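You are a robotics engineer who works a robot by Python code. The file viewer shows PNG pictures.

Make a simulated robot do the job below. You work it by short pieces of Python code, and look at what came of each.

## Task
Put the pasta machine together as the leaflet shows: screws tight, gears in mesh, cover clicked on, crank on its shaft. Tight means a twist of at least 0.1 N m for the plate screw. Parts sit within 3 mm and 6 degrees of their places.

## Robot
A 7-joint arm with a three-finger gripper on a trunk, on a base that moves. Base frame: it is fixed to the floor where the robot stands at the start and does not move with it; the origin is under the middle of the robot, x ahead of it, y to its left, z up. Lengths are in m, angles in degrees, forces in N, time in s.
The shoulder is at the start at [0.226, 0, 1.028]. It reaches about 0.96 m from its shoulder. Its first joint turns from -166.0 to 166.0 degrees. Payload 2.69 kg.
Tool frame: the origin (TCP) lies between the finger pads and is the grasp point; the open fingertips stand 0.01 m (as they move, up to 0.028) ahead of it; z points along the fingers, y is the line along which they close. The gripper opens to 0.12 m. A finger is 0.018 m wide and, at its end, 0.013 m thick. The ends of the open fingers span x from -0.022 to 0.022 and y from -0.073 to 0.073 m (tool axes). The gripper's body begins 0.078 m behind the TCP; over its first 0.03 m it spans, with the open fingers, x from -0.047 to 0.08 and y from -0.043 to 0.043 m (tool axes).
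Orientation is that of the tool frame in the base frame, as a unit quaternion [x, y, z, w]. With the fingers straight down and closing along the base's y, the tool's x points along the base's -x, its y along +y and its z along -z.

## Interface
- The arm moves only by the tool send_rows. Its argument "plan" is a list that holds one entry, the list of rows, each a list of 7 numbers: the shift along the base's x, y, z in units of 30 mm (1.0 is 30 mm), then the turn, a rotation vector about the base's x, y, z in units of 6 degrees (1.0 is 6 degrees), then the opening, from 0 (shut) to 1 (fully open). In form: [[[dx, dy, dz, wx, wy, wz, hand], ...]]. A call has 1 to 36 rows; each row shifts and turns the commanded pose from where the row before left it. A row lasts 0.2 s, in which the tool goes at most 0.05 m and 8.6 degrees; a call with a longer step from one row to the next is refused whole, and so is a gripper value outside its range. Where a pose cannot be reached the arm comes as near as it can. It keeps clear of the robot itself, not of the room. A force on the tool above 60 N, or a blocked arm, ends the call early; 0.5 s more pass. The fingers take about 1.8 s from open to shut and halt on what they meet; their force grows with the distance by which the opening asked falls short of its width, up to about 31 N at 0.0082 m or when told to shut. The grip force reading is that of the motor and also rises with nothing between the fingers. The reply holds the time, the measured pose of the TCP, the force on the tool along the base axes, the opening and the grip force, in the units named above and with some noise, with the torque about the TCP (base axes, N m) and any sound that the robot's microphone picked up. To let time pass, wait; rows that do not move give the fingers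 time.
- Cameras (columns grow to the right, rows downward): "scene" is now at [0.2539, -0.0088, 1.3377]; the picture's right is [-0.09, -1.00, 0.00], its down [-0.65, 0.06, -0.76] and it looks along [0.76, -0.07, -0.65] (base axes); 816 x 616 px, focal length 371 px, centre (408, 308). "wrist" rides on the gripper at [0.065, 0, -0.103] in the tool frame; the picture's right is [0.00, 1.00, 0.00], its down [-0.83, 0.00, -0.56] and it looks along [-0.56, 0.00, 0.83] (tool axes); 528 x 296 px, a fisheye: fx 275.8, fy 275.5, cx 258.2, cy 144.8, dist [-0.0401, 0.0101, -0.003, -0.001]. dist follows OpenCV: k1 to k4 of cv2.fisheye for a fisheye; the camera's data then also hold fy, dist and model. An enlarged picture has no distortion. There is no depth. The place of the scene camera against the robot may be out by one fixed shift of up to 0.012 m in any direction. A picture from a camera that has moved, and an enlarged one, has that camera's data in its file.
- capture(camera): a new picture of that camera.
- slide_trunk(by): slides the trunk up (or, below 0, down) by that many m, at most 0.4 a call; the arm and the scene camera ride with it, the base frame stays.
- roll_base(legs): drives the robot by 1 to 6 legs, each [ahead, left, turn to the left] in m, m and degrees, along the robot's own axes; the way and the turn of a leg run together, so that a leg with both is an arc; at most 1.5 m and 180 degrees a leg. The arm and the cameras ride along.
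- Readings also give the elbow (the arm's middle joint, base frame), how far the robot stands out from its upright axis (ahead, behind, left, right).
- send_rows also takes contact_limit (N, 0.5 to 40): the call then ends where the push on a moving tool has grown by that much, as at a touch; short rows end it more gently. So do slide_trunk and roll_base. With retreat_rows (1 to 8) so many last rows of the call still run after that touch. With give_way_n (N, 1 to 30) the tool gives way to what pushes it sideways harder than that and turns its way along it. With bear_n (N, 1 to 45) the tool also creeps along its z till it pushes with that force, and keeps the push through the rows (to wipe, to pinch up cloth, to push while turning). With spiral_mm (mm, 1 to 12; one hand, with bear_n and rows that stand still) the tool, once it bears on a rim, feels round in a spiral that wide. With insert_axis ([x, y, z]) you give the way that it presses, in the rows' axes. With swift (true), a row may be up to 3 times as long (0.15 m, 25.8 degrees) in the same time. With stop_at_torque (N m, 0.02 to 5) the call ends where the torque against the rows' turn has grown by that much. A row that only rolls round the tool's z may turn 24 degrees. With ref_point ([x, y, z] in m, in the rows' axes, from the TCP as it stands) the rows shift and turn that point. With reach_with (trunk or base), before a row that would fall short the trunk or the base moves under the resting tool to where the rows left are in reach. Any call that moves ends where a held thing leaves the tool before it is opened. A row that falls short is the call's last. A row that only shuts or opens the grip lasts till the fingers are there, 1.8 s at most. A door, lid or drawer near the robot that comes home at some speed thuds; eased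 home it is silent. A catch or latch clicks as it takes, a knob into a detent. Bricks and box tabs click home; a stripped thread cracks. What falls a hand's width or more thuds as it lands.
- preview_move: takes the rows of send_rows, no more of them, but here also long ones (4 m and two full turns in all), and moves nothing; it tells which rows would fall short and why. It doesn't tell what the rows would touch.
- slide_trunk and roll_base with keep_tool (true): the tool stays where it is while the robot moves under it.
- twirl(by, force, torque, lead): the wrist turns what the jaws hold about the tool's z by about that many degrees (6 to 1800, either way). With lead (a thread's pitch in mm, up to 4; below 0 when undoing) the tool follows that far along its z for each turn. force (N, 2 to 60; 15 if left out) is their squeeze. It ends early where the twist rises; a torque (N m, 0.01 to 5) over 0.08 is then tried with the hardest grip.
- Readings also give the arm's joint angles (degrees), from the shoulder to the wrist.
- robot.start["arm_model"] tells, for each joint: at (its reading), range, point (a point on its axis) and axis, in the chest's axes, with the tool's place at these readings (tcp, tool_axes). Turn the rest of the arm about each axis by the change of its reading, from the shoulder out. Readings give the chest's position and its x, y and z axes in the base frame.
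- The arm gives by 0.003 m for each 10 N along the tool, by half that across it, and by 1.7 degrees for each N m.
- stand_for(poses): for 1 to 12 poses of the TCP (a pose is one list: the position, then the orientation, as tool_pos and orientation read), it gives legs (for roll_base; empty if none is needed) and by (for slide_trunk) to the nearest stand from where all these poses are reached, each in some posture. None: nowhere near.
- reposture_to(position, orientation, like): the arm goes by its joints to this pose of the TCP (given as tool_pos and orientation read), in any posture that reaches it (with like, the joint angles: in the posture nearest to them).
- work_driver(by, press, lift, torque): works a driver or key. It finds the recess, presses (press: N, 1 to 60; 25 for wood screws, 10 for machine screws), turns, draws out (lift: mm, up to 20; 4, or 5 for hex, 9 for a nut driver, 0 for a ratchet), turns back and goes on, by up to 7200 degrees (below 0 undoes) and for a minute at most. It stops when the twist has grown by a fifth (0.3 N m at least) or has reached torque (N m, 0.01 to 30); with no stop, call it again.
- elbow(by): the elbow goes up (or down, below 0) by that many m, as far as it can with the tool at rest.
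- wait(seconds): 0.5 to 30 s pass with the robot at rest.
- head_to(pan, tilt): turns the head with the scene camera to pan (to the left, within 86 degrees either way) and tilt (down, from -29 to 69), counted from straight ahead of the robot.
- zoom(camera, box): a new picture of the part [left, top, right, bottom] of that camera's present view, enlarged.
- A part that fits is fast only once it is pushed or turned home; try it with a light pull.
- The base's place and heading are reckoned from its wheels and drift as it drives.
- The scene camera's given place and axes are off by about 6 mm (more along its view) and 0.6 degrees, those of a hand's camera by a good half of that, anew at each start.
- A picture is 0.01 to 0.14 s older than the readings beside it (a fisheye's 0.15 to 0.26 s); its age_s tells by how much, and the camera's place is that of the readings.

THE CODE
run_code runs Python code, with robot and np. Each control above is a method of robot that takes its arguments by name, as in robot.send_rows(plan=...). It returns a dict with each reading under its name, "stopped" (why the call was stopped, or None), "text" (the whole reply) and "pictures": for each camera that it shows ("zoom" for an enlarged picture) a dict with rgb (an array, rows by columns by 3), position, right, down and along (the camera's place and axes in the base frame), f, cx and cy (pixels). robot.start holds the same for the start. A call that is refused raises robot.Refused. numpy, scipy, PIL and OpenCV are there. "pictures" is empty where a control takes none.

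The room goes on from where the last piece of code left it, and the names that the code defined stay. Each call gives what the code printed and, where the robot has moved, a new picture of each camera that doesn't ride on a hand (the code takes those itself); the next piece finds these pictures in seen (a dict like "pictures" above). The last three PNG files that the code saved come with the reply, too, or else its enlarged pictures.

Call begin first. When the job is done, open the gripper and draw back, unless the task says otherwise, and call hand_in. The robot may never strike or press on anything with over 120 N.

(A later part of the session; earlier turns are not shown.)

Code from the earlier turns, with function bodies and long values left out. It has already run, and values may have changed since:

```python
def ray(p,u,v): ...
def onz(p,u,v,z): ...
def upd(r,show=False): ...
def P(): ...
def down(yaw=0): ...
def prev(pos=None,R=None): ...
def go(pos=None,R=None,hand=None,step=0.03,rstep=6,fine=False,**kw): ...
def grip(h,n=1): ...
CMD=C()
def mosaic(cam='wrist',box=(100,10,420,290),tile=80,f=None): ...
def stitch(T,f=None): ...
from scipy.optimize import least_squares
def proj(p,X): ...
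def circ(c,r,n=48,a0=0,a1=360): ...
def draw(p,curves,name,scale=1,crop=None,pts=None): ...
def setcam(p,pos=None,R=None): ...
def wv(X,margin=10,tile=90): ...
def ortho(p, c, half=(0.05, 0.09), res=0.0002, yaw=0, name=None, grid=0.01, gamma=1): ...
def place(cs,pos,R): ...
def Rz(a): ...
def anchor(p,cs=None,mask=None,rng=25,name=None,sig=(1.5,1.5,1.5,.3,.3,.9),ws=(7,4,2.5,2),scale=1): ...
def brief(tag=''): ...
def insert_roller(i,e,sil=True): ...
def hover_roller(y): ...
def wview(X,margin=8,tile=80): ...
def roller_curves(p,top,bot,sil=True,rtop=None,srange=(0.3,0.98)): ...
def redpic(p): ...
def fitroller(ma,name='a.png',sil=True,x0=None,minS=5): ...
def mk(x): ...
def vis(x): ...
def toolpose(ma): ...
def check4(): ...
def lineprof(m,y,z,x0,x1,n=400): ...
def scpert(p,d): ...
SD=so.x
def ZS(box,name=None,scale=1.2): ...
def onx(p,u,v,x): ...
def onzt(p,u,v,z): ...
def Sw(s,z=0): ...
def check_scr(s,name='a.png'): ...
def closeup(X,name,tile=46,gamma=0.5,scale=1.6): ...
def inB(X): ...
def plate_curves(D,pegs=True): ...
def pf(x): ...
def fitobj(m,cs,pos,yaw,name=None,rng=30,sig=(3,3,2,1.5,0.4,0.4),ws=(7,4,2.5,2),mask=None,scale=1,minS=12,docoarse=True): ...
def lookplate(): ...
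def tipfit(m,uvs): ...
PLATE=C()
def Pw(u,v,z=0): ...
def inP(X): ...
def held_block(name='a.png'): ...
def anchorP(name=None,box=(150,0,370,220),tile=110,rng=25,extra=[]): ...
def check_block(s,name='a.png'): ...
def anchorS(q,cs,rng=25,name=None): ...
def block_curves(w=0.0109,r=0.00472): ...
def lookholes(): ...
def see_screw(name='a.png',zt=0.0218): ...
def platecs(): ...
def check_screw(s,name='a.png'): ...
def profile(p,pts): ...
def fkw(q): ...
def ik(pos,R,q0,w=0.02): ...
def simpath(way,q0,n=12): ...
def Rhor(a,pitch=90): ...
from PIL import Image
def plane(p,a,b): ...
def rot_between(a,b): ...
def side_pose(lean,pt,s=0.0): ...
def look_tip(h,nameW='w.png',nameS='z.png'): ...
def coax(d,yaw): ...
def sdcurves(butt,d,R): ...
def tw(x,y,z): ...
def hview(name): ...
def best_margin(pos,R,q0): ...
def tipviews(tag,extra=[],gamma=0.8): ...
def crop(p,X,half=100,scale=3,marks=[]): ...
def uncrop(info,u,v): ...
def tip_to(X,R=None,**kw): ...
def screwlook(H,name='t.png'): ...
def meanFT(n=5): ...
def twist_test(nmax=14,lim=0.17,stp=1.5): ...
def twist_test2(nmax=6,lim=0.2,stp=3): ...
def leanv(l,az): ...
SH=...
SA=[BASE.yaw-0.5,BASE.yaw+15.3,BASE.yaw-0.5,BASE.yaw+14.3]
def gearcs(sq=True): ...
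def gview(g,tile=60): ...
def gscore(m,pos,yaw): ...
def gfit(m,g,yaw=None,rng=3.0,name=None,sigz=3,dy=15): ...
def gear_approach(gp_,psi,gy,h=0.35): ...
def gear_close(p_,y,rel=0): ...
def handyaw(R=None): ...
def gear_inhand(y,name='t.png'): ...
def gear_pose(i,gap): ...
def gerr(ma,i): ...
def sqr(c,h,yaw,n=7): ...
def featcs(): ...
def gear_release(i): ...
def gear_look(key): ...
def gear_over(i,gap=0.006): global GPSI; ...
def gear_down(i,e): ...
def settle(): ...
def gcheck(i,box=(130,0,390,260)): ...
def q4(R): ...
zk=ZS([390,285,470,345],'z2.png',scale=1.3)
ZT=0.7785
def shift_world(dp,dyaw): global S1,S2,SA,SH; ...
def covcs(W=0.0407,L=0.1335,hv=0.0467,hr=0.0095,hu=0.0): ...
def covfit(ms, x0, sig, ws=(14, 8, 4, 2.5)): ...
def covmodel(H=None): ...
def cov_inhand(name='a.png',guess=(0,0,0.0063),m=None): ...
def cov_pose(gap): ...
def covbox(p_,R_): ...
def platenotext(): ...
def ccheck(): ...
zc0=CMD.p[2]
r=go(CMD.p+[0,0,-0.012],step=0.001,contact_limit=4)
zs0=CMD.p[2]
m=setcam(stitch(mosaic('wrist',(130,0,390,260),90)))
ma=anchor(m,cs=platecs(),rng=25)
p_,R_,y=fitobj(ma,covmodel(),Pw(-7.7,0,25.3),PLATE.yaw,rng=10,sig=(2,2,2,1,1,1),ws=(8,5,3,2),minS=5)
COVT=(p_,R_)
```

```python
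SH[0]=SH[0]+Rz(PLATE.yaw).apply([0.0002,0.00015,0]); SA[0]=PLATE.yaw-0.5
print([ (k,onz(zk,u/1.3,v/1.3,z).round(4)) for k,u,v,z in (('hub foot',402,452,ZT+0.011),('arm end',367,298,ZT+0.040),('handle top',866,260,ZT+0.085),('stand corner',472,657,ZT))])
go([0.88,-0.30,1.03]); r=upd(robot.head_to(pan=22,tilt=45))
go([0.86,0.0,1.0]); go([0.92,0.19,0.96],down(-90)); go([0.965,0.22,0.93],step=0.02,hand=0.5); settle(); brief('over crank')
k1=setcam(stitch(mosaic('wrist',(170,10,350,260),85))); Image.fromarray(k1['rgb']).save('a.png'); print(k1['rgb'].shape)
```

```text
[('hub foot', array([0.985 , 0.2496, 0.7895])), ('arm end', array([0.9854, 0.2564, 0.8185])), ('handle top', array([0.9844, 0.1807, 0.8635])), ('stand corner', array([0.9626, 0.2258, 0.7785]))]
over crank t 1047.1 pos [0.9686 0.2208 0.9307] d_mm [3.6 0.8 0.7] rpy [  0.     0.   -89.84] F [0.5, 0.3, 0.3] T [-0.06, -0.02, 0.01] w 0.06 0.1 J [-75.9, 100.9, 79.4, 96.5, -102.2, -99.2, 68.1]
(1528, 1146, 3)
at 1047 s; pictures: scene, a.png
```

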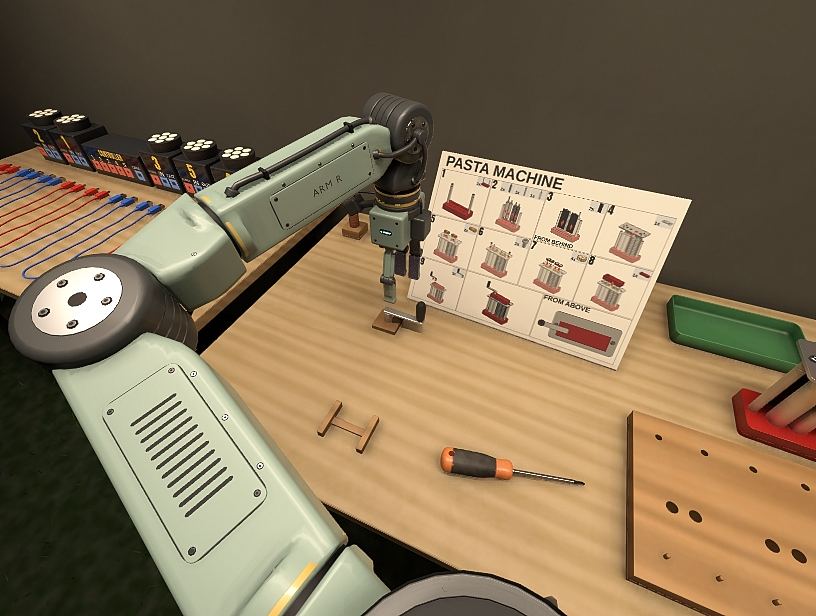

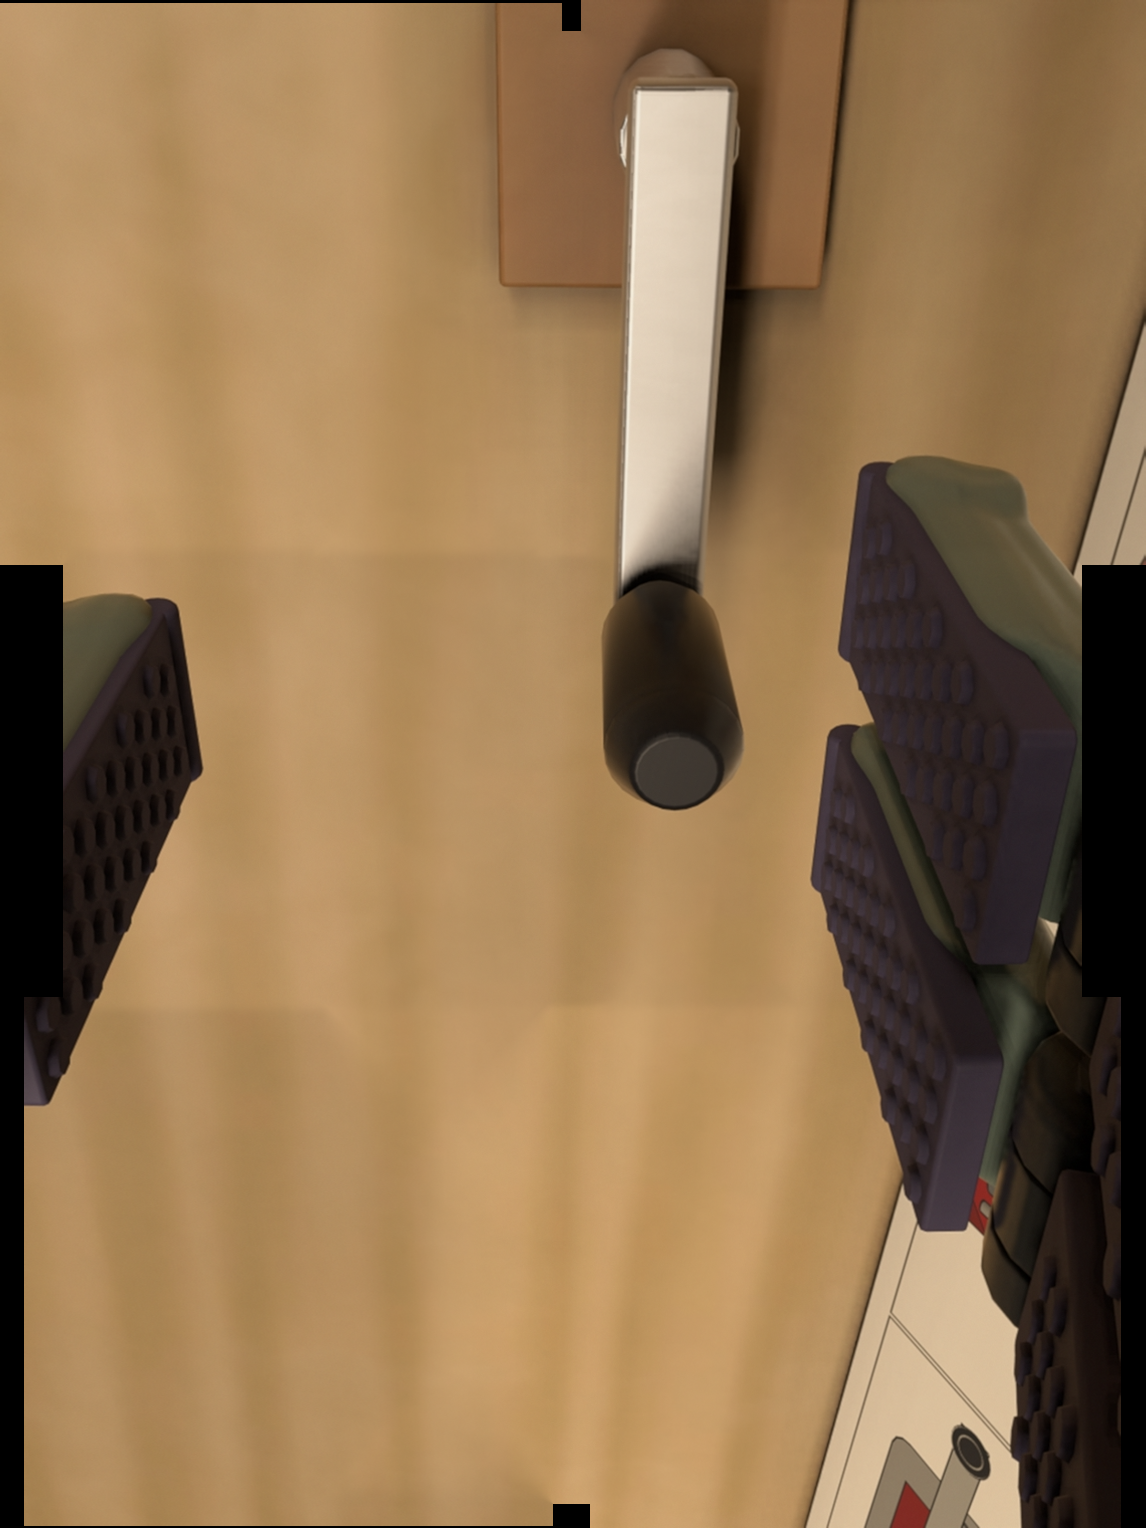

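```python
HB=np.array([0.985,0.25,0.80])
go([0.985,0.27,0.915],step=0.02); go([0.985,0.275,0.875],step=0.015); settle(); brief('A')
kA=wv([HB+v for v in ([0.03,0.03,-0.015],[-0.03,0.03,-0.015],[0.015,-0.085,0.07],[-0.015,-0.085,0.07])],margin=2,tile=70); Image.fromarray(kA['rgb']).save('a.png'); print(kA['rgb'].shape)
go([0.95,0.25,0.93],step=0.02); go([0.90,0.22,0.90],down(0),hand=0.9,rstep=7); go([0.90,0.22,0.86]); settle(); brief('B')
kB=wv([HB+v for v in ([0,0.03,-0.02],[0,0.02,0.025],[0,-0.085,0.075],[0,-0.085,0.0])],margin=3,tile=70); Image.fromarray(kB['rgb']).save('b.png'); print(kB['rgb'].shape)
```

```text
A t 1049.7 pos [0.9888 0.2765 0.8752] d_mm [3.8 1.5 0.2] rpy [  0.     0.   -89.84] F [-0.7, -0.6, -0.8] T [0.02, 0.0, -0.01] w 0.06 0.1 J [-75.4, 96.9, 84.8, 88.6, -96.8, -95.4, 76.8]
(1588, 737, 3)
B t 1055.1 pos [0.9015 0.2217 0.8626] d_mm [1.5 1.7 2.6] rpy [-0.11 -0.23 -0.11] F [-0.1, 0.4, 0.5] T [-0.02, -0.02, -0.01] w 0.1081 0.0 J [-87.6, 102.9, 88.0, 112.0, -102.6, -86.9, -23.5]
(791, 1260, 3)
at 1055 s; pictures: scene, a.png, b.png
```

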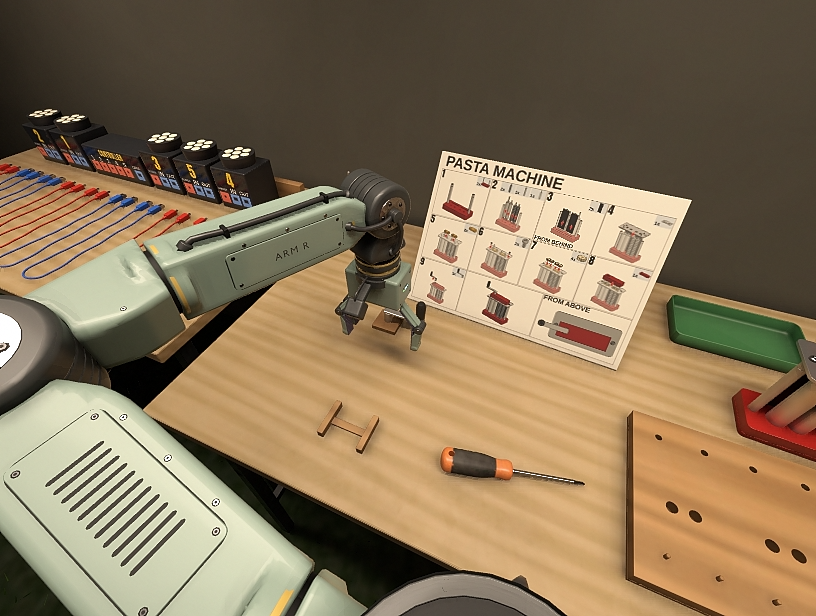

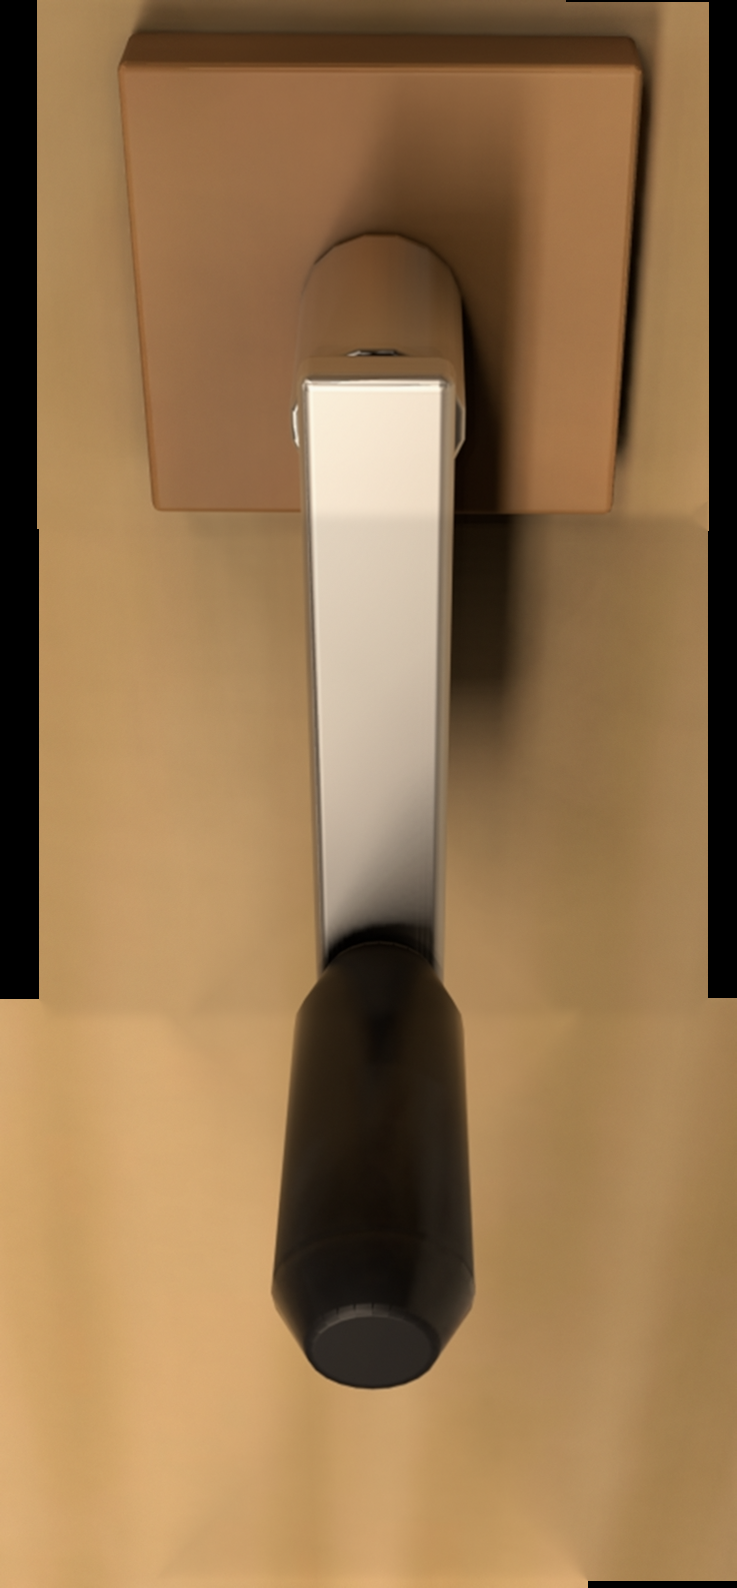

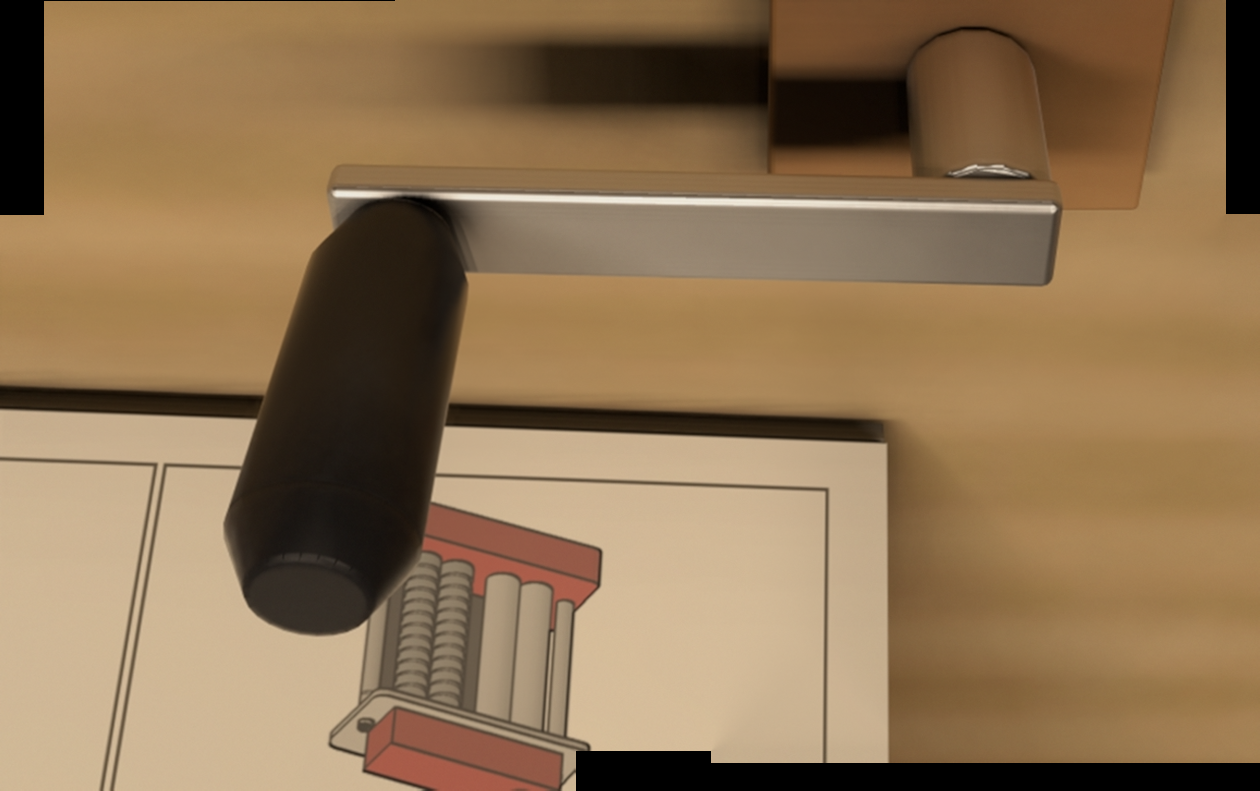

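```python
def kp(x,name):
    hx,hy,zb,yaw,w,e,zt,rh,La,zh,t,Lend,sh=x[:13]
    Rk=Rz(yaw); o=np.array([hx,hy,zb])
    d={'cn':[-w/2,e,zt],'cf':[w/2,e,zt],'ht':[0,-La,zh],'hbA':[0,rh,0],'hbB':[-rh,0,0],'bn':[-w/2-0.7,-Lend-0.7,zt-t],'en':[-w/2,-Lend,zt],
       'sA':[sh,sh,0],'sB':[sh,-sh,0],'sC':[-sh,-sh,0],'sD':[-sh,sh,0]}
    return (o+Rk.apply(d[name]))/1000
obs=[(0,'cn',305,383),(0,'cf',446,384),(0,'ht',373,1350),(0,'hbA',382,234),(0,'sA',638,72),(0,'sB',610,510),(0,'sC',156,508),(0,'sD',122,69),
     (1,'cn',1055,210),(1,'cf',1046,280),(1,'ht',308,597),(1,'hbB',972,28),(1,'sA',1137,206),(1,'en',335,194),(1,'bn',334,165),
     (2,'cn',636,88),(2,'cf',731,90),(2,'ht',677,771),(2,'hbA',667,48),(2,'sB',819,287),(2,'sC',502,285),
     (3,'ht',866/1.3,260/1.3),(3,'cn',351/1.3,321/1.3),(3,'cf',388/1.3,272/1.3),(3,'sC',470/1.3,614/1.3),(3,'sD',182/1.3,496/1.3),(3,'sA',336/1.3,297/1.3),(3,'en',851/1.3,529/1.3)]
PV=[kA,kB,k1,zk]
def kres(x):
    r=[]
    for v,n,u,v_ in obs:
        off=np.zeros(3) if v==0 else x[13+3*(v-1):16+3*(v-1)]/1000
        r+=list((proj(PV[v],kp(x,n)+off)[0]-[u,v_])/1.5)
    return np.r_[r,x[13:19]/1.5,x[19:22]/6]
x0=np.r_[985,250,790,0,12,7,28,7.5,70,75,5,77,25,np.zeros(9)]
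so=least_squares(kres,x0,loss='soft_l1'); KX=so.x; print(dict(zip('hx hy zb yaw w e zt rh La zh t Lend sh'.split(),KX[:13].round(2)))); print(KX[13:].round(1)); print((kres(KX)*1.5).round(0))
# hub diameter from silhouettes
for pic,a,b,z in ((kA,(293,425),(466,425),22),(kB,(907,80),(1034,70),1)):
    c=np.r_[KX[:2],KX[2]+z]/1000; dpt=np.dot(c-pic['position'],pic['along']); r1=ray(pic,*a)[1]; r2=ray(pic,*b)[1]
    print('hub dia',np.arccos(r1@r2)*np.linalg.norm(c-pic['position'])*1000)
```

```text
{'hx': np.float64(985.56), 'hy': np.float64(252.97), 'zb': np.float64(789.84), 'yaw': np.float64(-0.25), 'w': np.float64(12.25), 'e': np.float64(6.35), 'zt': np.float64(28.83), 'rh': np.float64(7.72), 'La': np.float64(68.53), 'zh': np.float64(72.53), 't': np.float64(4.89), 'Lend': np.float64(73.71), 'sh': np.float64(24.39)}
[ 0.5 -0.2 -2.6 -0.4  0.8 -0.7 -1.1 -3.6  0.9]
[ 1.  0.  0.  0. -0. -0. -1. -0.  0. -0. -2.  1.  1.  1. -0. -1.  1. -6. -1. -0.  0.  1.  0. -5. -1.  1. -1.  8.  1.  0. -1.  1.  1. -1. -0.  1.  3.
  3. -2. -2.  0. -2. -1.  1. -1.  2.  1.  0.  1.  1. -1. -2.  1. -3.  1. -4.  1. -0. -3. -0.  1. -1. -0. -1.  0.]
hub dia 15.926757210306862
hub dia 15.76732826569947
at 1055 s; pictures: none, as the robot has not moved
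```

```python
KW,KEe,KZ,KR=0.01225,0.00635,0.0288,0.0078
def krank(full=False):
    # origin: hub bottom centre; arm along -y
    cs=[np.linspace([s*KW/2,KEe-0.001,KZ],[s*KW/2,-0.052,KZ],50) for s in (1,-1)]
    cs.append(np.linspace([-KW/2+.001,KEe,KZ],[KW/2-.001,KEe,KZ],16))
    cs.append(circ([0,0,0],KR,30,35,145))
    cs.append(circ([0,-0.06853,0.07253],0.0053,30))
    return cs
KP=KX[:3]/1000; KY=KX[3]
go([0.90,0.23,0.92],step=0.02); go([0.96,0.255,0.92],down(KY-90),hand=0.3,rstep=7); go([KP[0],KP[1],0.90],step=0.015); go([KP[0],KP[1],0.862],step=0.012); settle(); brief('pre')
def kview(KP,R_):
    return wv(place([np.array([[0.014,0.014,0],[-0.014,0.014,0],[0.012,-0.08,0.075],[-0.012,-0.08,0.075]])],KP,R_)[0],margin=2,tile=70)
m=kview(KP,Rz(KY))
p_,R_,y=fitobj(m,krank(),KP,KY,rng=25,sig=(3,3,1.5,1,0.3,0.3),ws=(8,5,3,2),minS=5,name='a.png',scale=0.7)
print('tool',CMD.R.inv().apply(p_-CMD.p)*1000)
```

```text
pre t 1062.1 pos [0.9876 0.2544 0.8596] d_mm [ 2.   1.4 -2.4] rpy [ -0.     0.16 -90.32] F [-0.3, 0.2, 0.7] T [-0.03, 0.0, 0.02] w 0.0363 0.1 J [-75.0, 96.3, 85.5, 91.8, -96.4, -94.3, 73.7]
obj [985.47 252.56 789.92  -0.3   -0.72  -0.17] inl 93 / 163 sd [0.04 0.05 0.09 0.04 0.07 0.08]
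tool [-0.4085 -0.0911 72.075 ]
at 1062 s; pictures: scene, a.png
```

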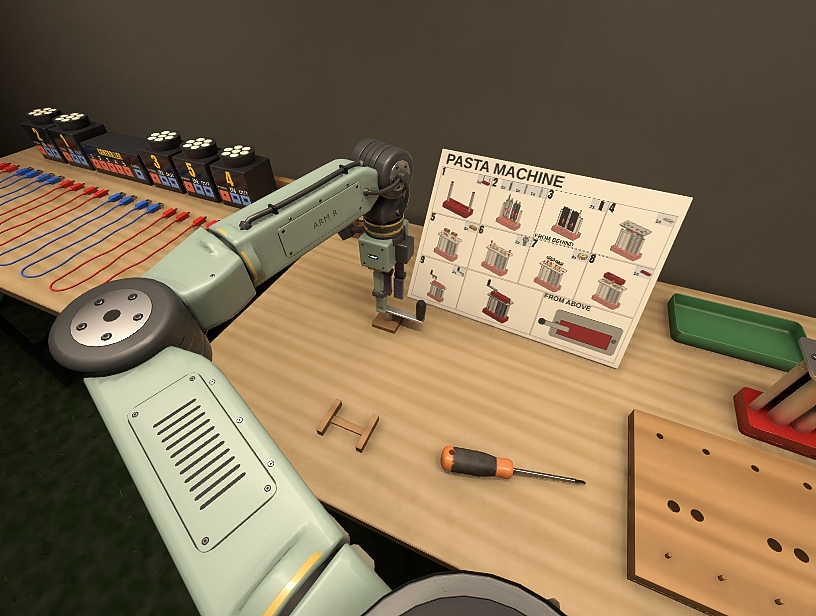

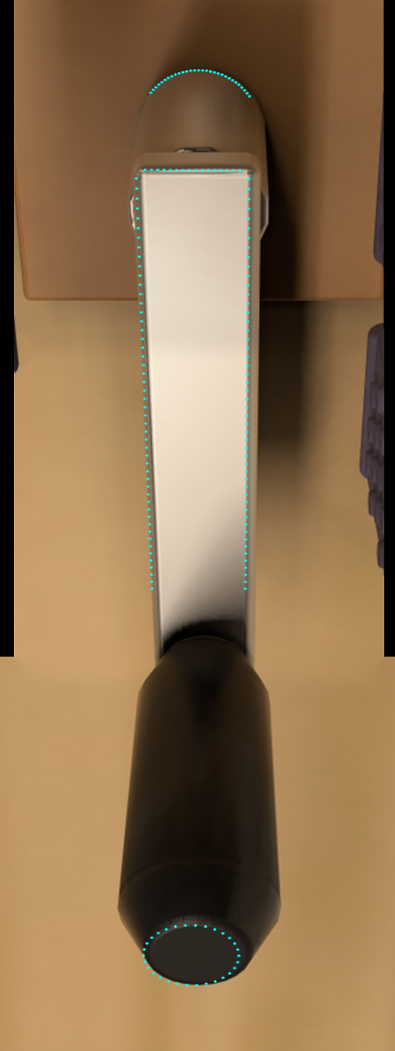

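```python
go(CMD.p+[0,-0.0004,-0.031],step=0.004,contact_limit=3); settle(); brief('down')
m=kview(KP,Rz(KY))
p_,R_,y=fitobj(m,krank(),KP,KY,rng=25,sig=(3,3,1.5,1,0.1,0.1),ws=(8,5,3,2),minS=5,name='a.png',scale=0.7)
ek=CMD.R.inv().apply(p_-CMD.p); print('tool',ek*1000)
```

```text
down t 1064.6 pos [0.9878 0.2517 0.831 ] d_mm [ 2.2 -0.9 -0. ] rpy [ -0.     0.16 -90.32] F [-0.3, 0.6, 0.4] T [0.01, 0.05, 0.01] w 0.0363 0.1 J [-75.0, 93.7, 87.3, 92.7, -93.8, -92.5, 73.1]
obj [985.02 254.77 789.36  -0.28  -0.05   0.03] inl 96 / 157 sd [0.03 0.07 0.08 0.03 0.06 0.06]
tool [ 2.1957 -0.5536 41.6407]
at 1065 s; pictures: scene, a.png
```

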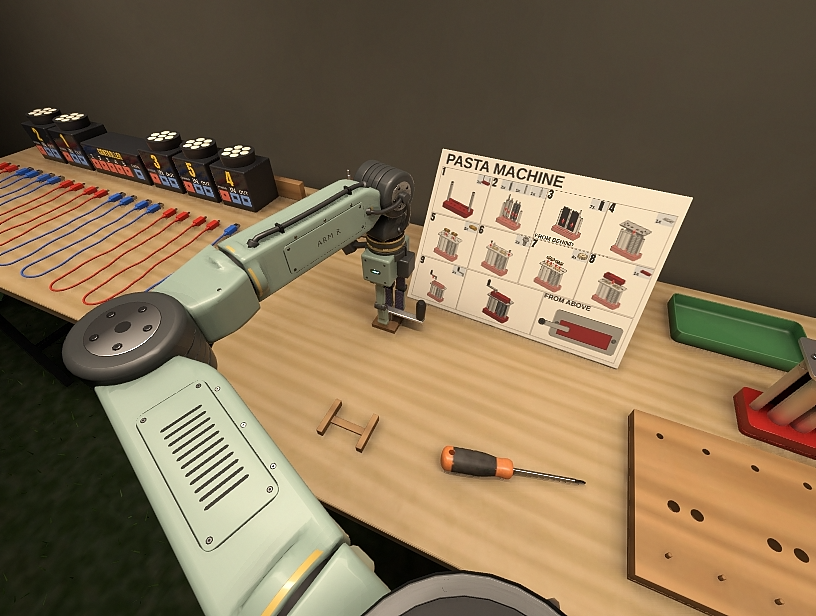

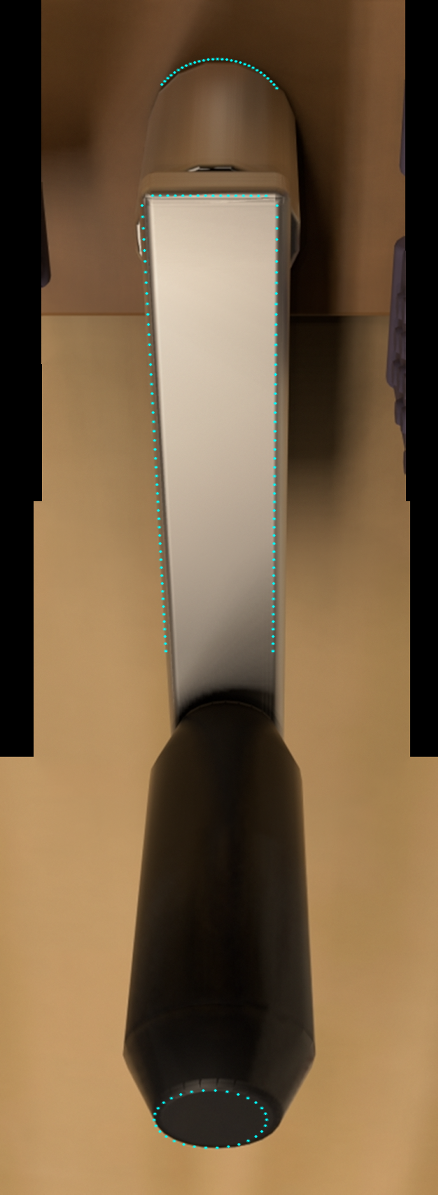

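```python
go(CMD.p+CMD.R.apply([0.0018,-0.0005,0]),step=0.002,contact_limit=3); settle(); brief('corr')
m=kview(KP,Rz(KY))
p_,R_,y=fitobj(m,krank(),p_,KY,rng=25,sig=(3,3,1.5,1,0.1,0.1),ws=(8,5,3,2),minS=5)
ek=CMD.R.inv().apply(p_-CMD.p); print('tool',ek*1000)
if abs(ek[0])<0.0011:
    grip(0.16); brief('near'); grip(0.0,2); brief('closed')
    go(CMD.p+[0,0,0.012],step=0.0015,contact_limit=8); brief('lift12')
    w=robot.capture(camera='wrist')['pictures']['wrist']
    Image.fromarray(w['rgb']).resize((1056,592)).save('w0.png')
    s0=robot.capture(camera='scene')['pictures']['scene']; c=proj(scpert(s0,SD),KP)[0]
    zs=ZS([int(c[0]-40),int(c[1]-42),int(c[0]+48),int(c[1]+24)],'z.png')
```

```text
corr t 1065.7 pos [0.9892 0.2554 0.8306] d_mm [ 4.1  1.  -0.4] rpy [ -0.     0.16 -90.32] F [-0.2, 0.8, -0.5] T [0.01, 0.0, 0.0] w 0.0363 0.1 J [-75.1, 93.7, 87.3, 92.4, -93.7, -92.6, 73.5]
obj [984.32 254.38 789.36  -0.35   0.01   0.06] inl 100 / 150 sd [0.03 0.07 0.07 0.03 0.07 0.07]
tool [ 0.0043 -0.7518 41.6387]
  NOTE: ['mean force: [0.05, -0.12, 0.01]']
near t 1066.5 pos [0.9892 0.2554 0.8306] d_mm [ 4.1  1.  -0.4] rpy [ -0.     0.16 -90.32] F [0.8, -0.4, 1.0] T [0.01, 0.01, 0.0] w 0.0193 0.1 J [-75.1, 93.7, 87.3, 92.4, -93.7, -92.6, 73.5]
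  NOTE: ['mean force: [-0.87, -0.28, -0.03]']
closed t 1067.5 pos [0.9888 0.2555 0.8305] d_mm [ 3.7  1.1 -0.5] rpy [ -0.08   0.08 -90.32] F [-1.0, 0.3, -0.4] T [-0.02, 0.03, 0.02] w 0.0151 30.5 J [-75.1, 93.7, 87.3, 92.4, -93.7, -92.7, 73.4]
lift12 t 1069.5 pos [0.9882 0.2543 0.8425] d_mm [ 3.1 -0.1 -0.5] rpy [  0.16   0.16 -90.16] F [1.8, 1.8, -1.9] T [0.08, -0.07, 0.04] w 0.0151 30.9 J [-75.3, 94.5, 86.9, 92.8, -94.3, -92.8, 73.3]
at 1070 s; pictures: scene, w0.png, z.png
```

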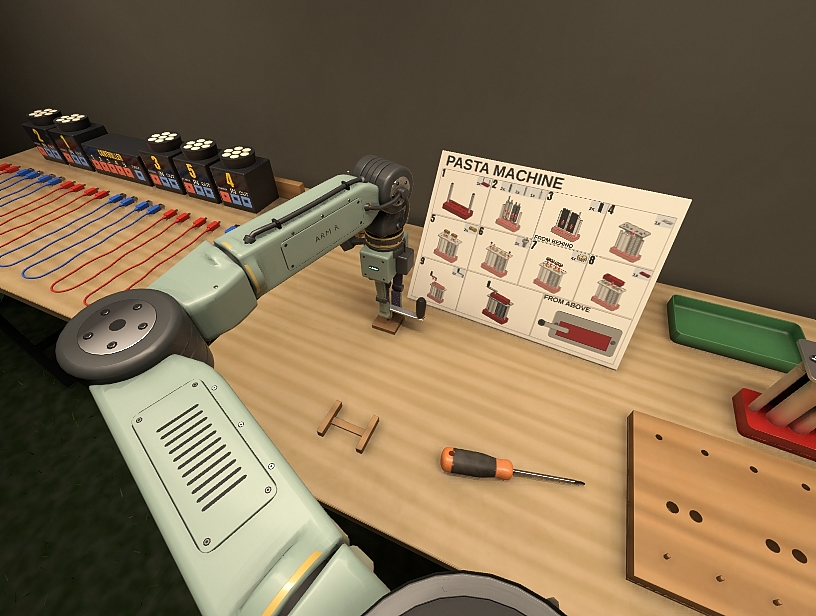

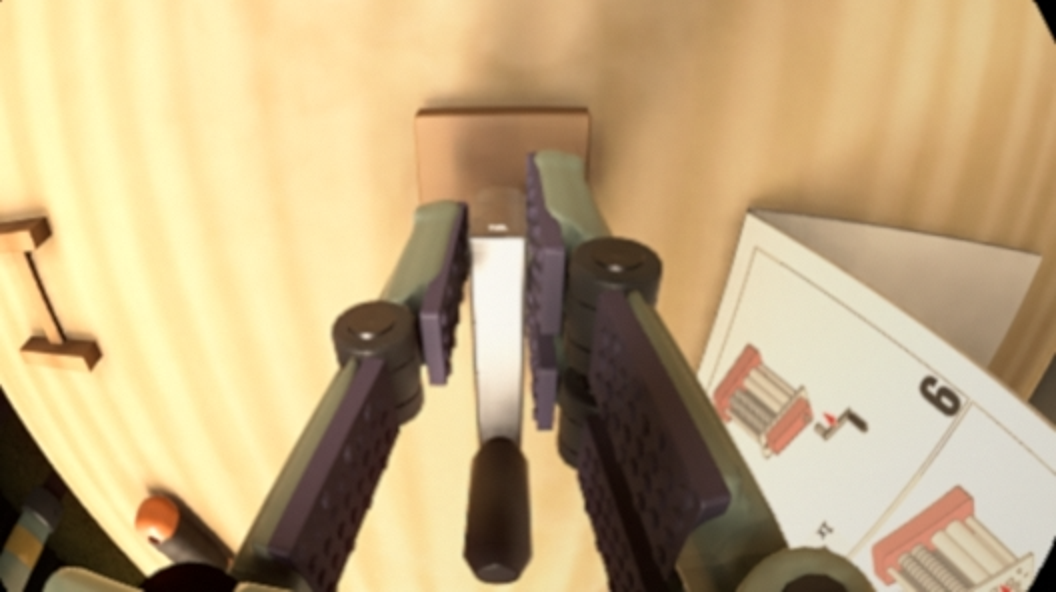

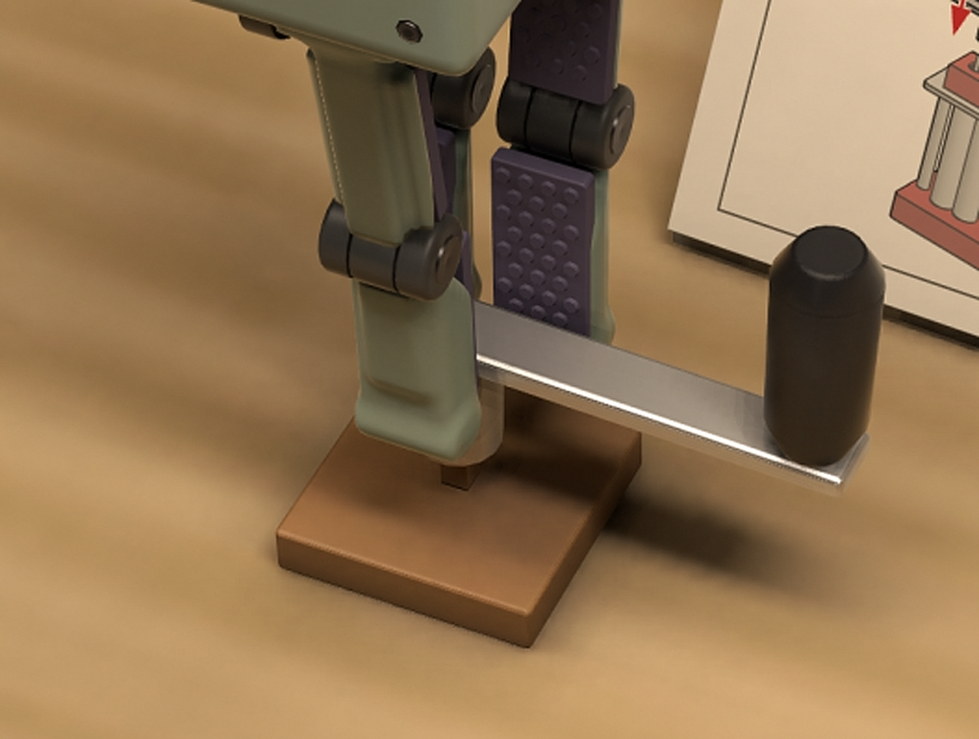

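```python
go(CMD.p+[0,0,0.02],step=0.002,contact_limit=8); brief('lift32')
go(CMD.p+[0,0,0.03],step=0.01); settle(); brief('free')
def kin(name='a.png',m=None):
    g=CMD.p+CMD.R.apply([0,0.0004,0.0416]); R0=CMD.R*down(-90).inv()
    if m is None: m=wv(place([np.array([[0.02,0.014,0],[-0.02,0.014,0],[0.014,-0.08,0.075],[-0.014,-0.08,0.075]])],g,R0)[0],margin=2,tile=70)
    draw(m,place(krank(),g,R0),name,1)
    return m
mk=kin(); print(mk['rgb'].shape)
zs=ZS([int(c[0]-40),int(c[1]-62),int(c[0]+48),int(c[1]+4)],'z.png')
```

```text
lift32 t 1072.0 pos [0.9864 0.2566 0.8616] d_mm [ 1.3  2.2 -1.4] rpy [  0.08   0.08 -90.32] F [0.8, -0.9, -0.4] T [0.0, -0.03, 0.01] w 0.0151 30.9 J [-75.2, 95.6, 85.0, 91.9, -95.7, -94.7, 73.7]
free t 1073.5 pos [0.9868 0.2545 0.8927] d_mm [ 1.7  0.1 -0.3] rpy [  0.08   0.08 -90.32] F [0.5, 0.0, -1.2] T [0.03, -0.01, 0.03] w 0.0151 30.8 J [-74.8, 98.5, 83.2, 90.8, -98.5, -96.7, 74.0]
(1705, 699, 3)
at 1073 s; pictures: scene, a.png, z.png
```

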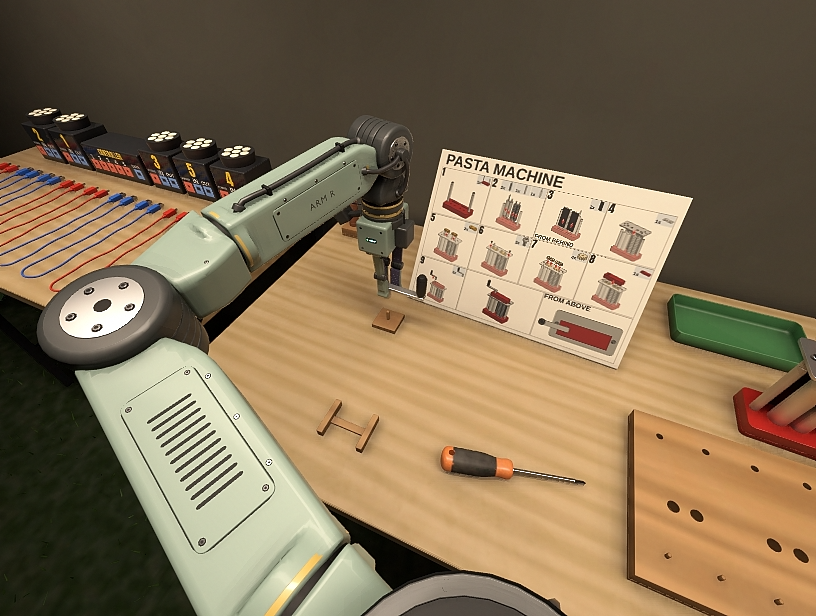

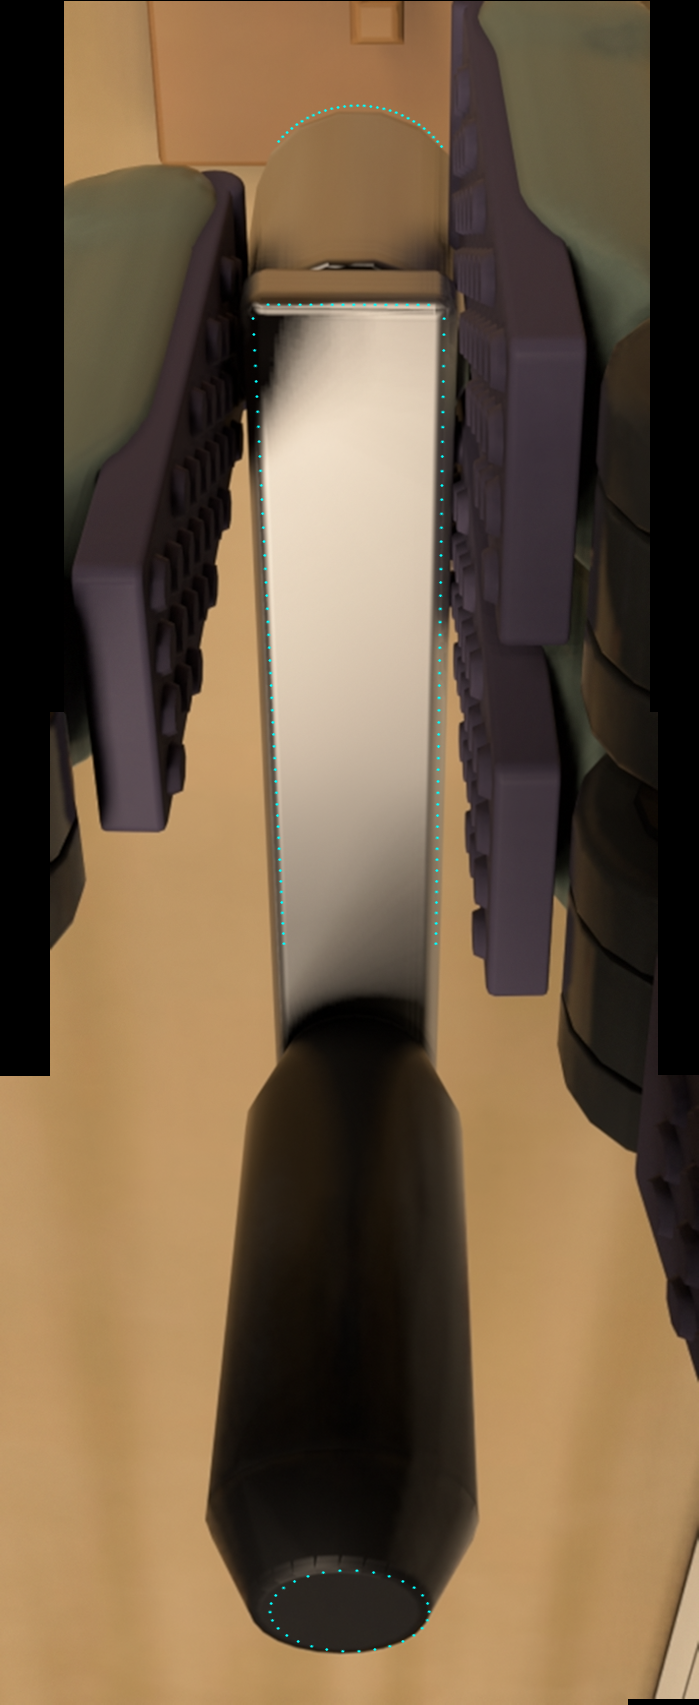

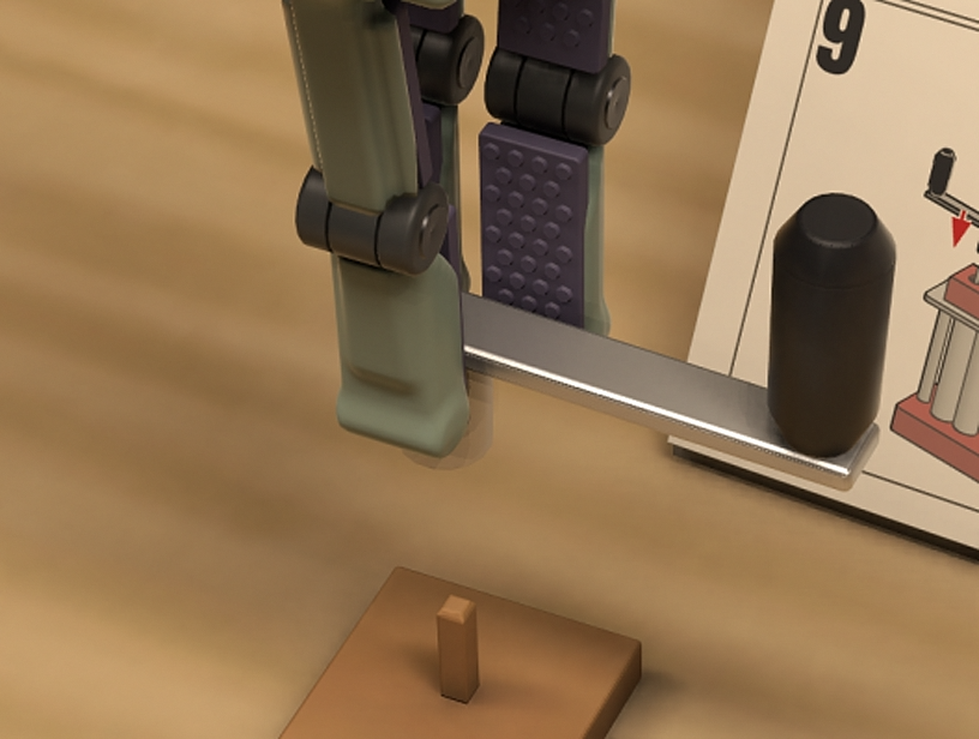

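```python
KE=np.array([-0.00025,0.00035,0.0416])
go([0.90,0.15,0.98]); go([0.85,-0.05,1.02],down(0),rstep=7); brief('a')
r=upd(robot.head_to(pan=-38,tilt=36))
Rk=down(SA[0]+90+0.2)
go([0.86,-0.25,1.04],Rk,rstep=7); brief('b')
pk=SH[0]+[0,0,0.007]-Rk.apply(KE); print(pk); prev(pk+[0,0,0.015])
go([0.95,-0.36,1.04],step=0.025); go(pk+[0,0,0.018],step=0.015); go(pk,step=0.004,contact_limit=3); settle(); brief('over')
def covtop(): return place(covmodel(),*COVT)
def kcheck():
    settle()
    m=setcam(stitch(mosaic('wrist',(130,0,390,260),90)))
    cs=platecs()+covtop()
    ma=anchor(m,cs=cs,rng=25,ws=(7,4,2.5,2))
    tp,tR=toolpose(ma); hb=tp+tR.apply(KE); Rk_=tR*down(-90).inv()
    e=SH[0]-hb; print('shaft - hub bottom',(e*1000).round(2),'angle',round((SA[0]-handyaw(tR)+0.2+45)%90-45,2))
    sh=[np.linspace(SH[0]+Rz(SA[0]).apply([sx*0.0026,sy*0.0026,-0.002]),SH[0]+Rz(SA[0]).apply([sx*0.0026,sy*0.0026,-0.023]),14) for sx,sy in ((1,-1),(-1,-1),(-1,1),(1,1))]
    c=proj(ma,hb)[0]; draw(ma,cs+sqr(SH[0],0.0016,SA[0])+sh[:2]+place(krank(),hb,Rk_),'a.png',1,crop=(int(c[0]-450),max(0,int(c[1]-600)),int(c[0]+450),int(c[1]+450)))
    s0=robot.capture(camera='scene')['pictures']['scene']; c=proj(scpert(s0,SD),Pw(-7.7,25,35))[0]
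    zs=ZS([int(c[0]-50),int(c[1]-34),int(c[0]+46),int(c[1]+38)],None)
    cb_=place(covmodel(),COVT[0]-[0,0,0.0012],COVT[1])
    za=anchorS(zs,platenotext()+cb_,rng=45)
    draw(za,platenotext()+cb_+sqr(SH[0],0.0016,SA[0])+place(krank()[:3]+krank()[4:]+[circ([0,0,0],0.0078,40)],hb,Rk_),'z.png',1.5)
    return e,ma,za
e,ma,za=kcheck()
```

```text
a t 1078.1 pos [ 0.8519 -0.0492  1.019 ] d_mm [ 1.9  0.8 -1. ] rpy [0. 0. 0.] F [0.0, -0.6, -0.9] T [0.03, 0.03, -0.01] w 0.0151 30.7 J [-63.0, 113.4, 63.1, 121.9, -124.2, -98.2, -66.4]
b t 1082.8 pos [ 0.8608 -0.2535  1.0402] d_mm [ 0.8 -3.5  0.2] rpy [-0.41  0.07 86.92] F [-0.7, 0.2, -1.0] T [-0.03, -0.01, -0.02] w 0.0151 31.0 J [-27.1, 119.3, 72.2, 106.2, -122.9, -96.6, -172.0]
[ 1.0168 -0.3934  1.0204]
every row is in reach
over t 1087.7 pos [ 1.0208 -0.3935  1.0212] d_mm [ 4.  -0.1  0.8] rpy [-0.09  0.24 87.41] F [0.2, -1.0, 0.3] T [-0.02, 0.01, 0.01] w 0.0151 30.8 J [8.5, 113.4, 91.9, 54.0, -110.3, -101.9, -150.8]
anchor d [ 2.87 -2.05  1.52 -0.37  0.44  0.21] shift [23. 17.] inl 336 / 363 med 0.3
shaft - hub bottom [-2.55  2.32 -8.53] angle -0.22
anchor d [ 0.16 -2.84  0.35 -0.28  0.27 -0.24] shift [-32.   3.] inl 218 / 250 med 0.15
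at 1088 s; pictures: scene, a.png, z.png
```

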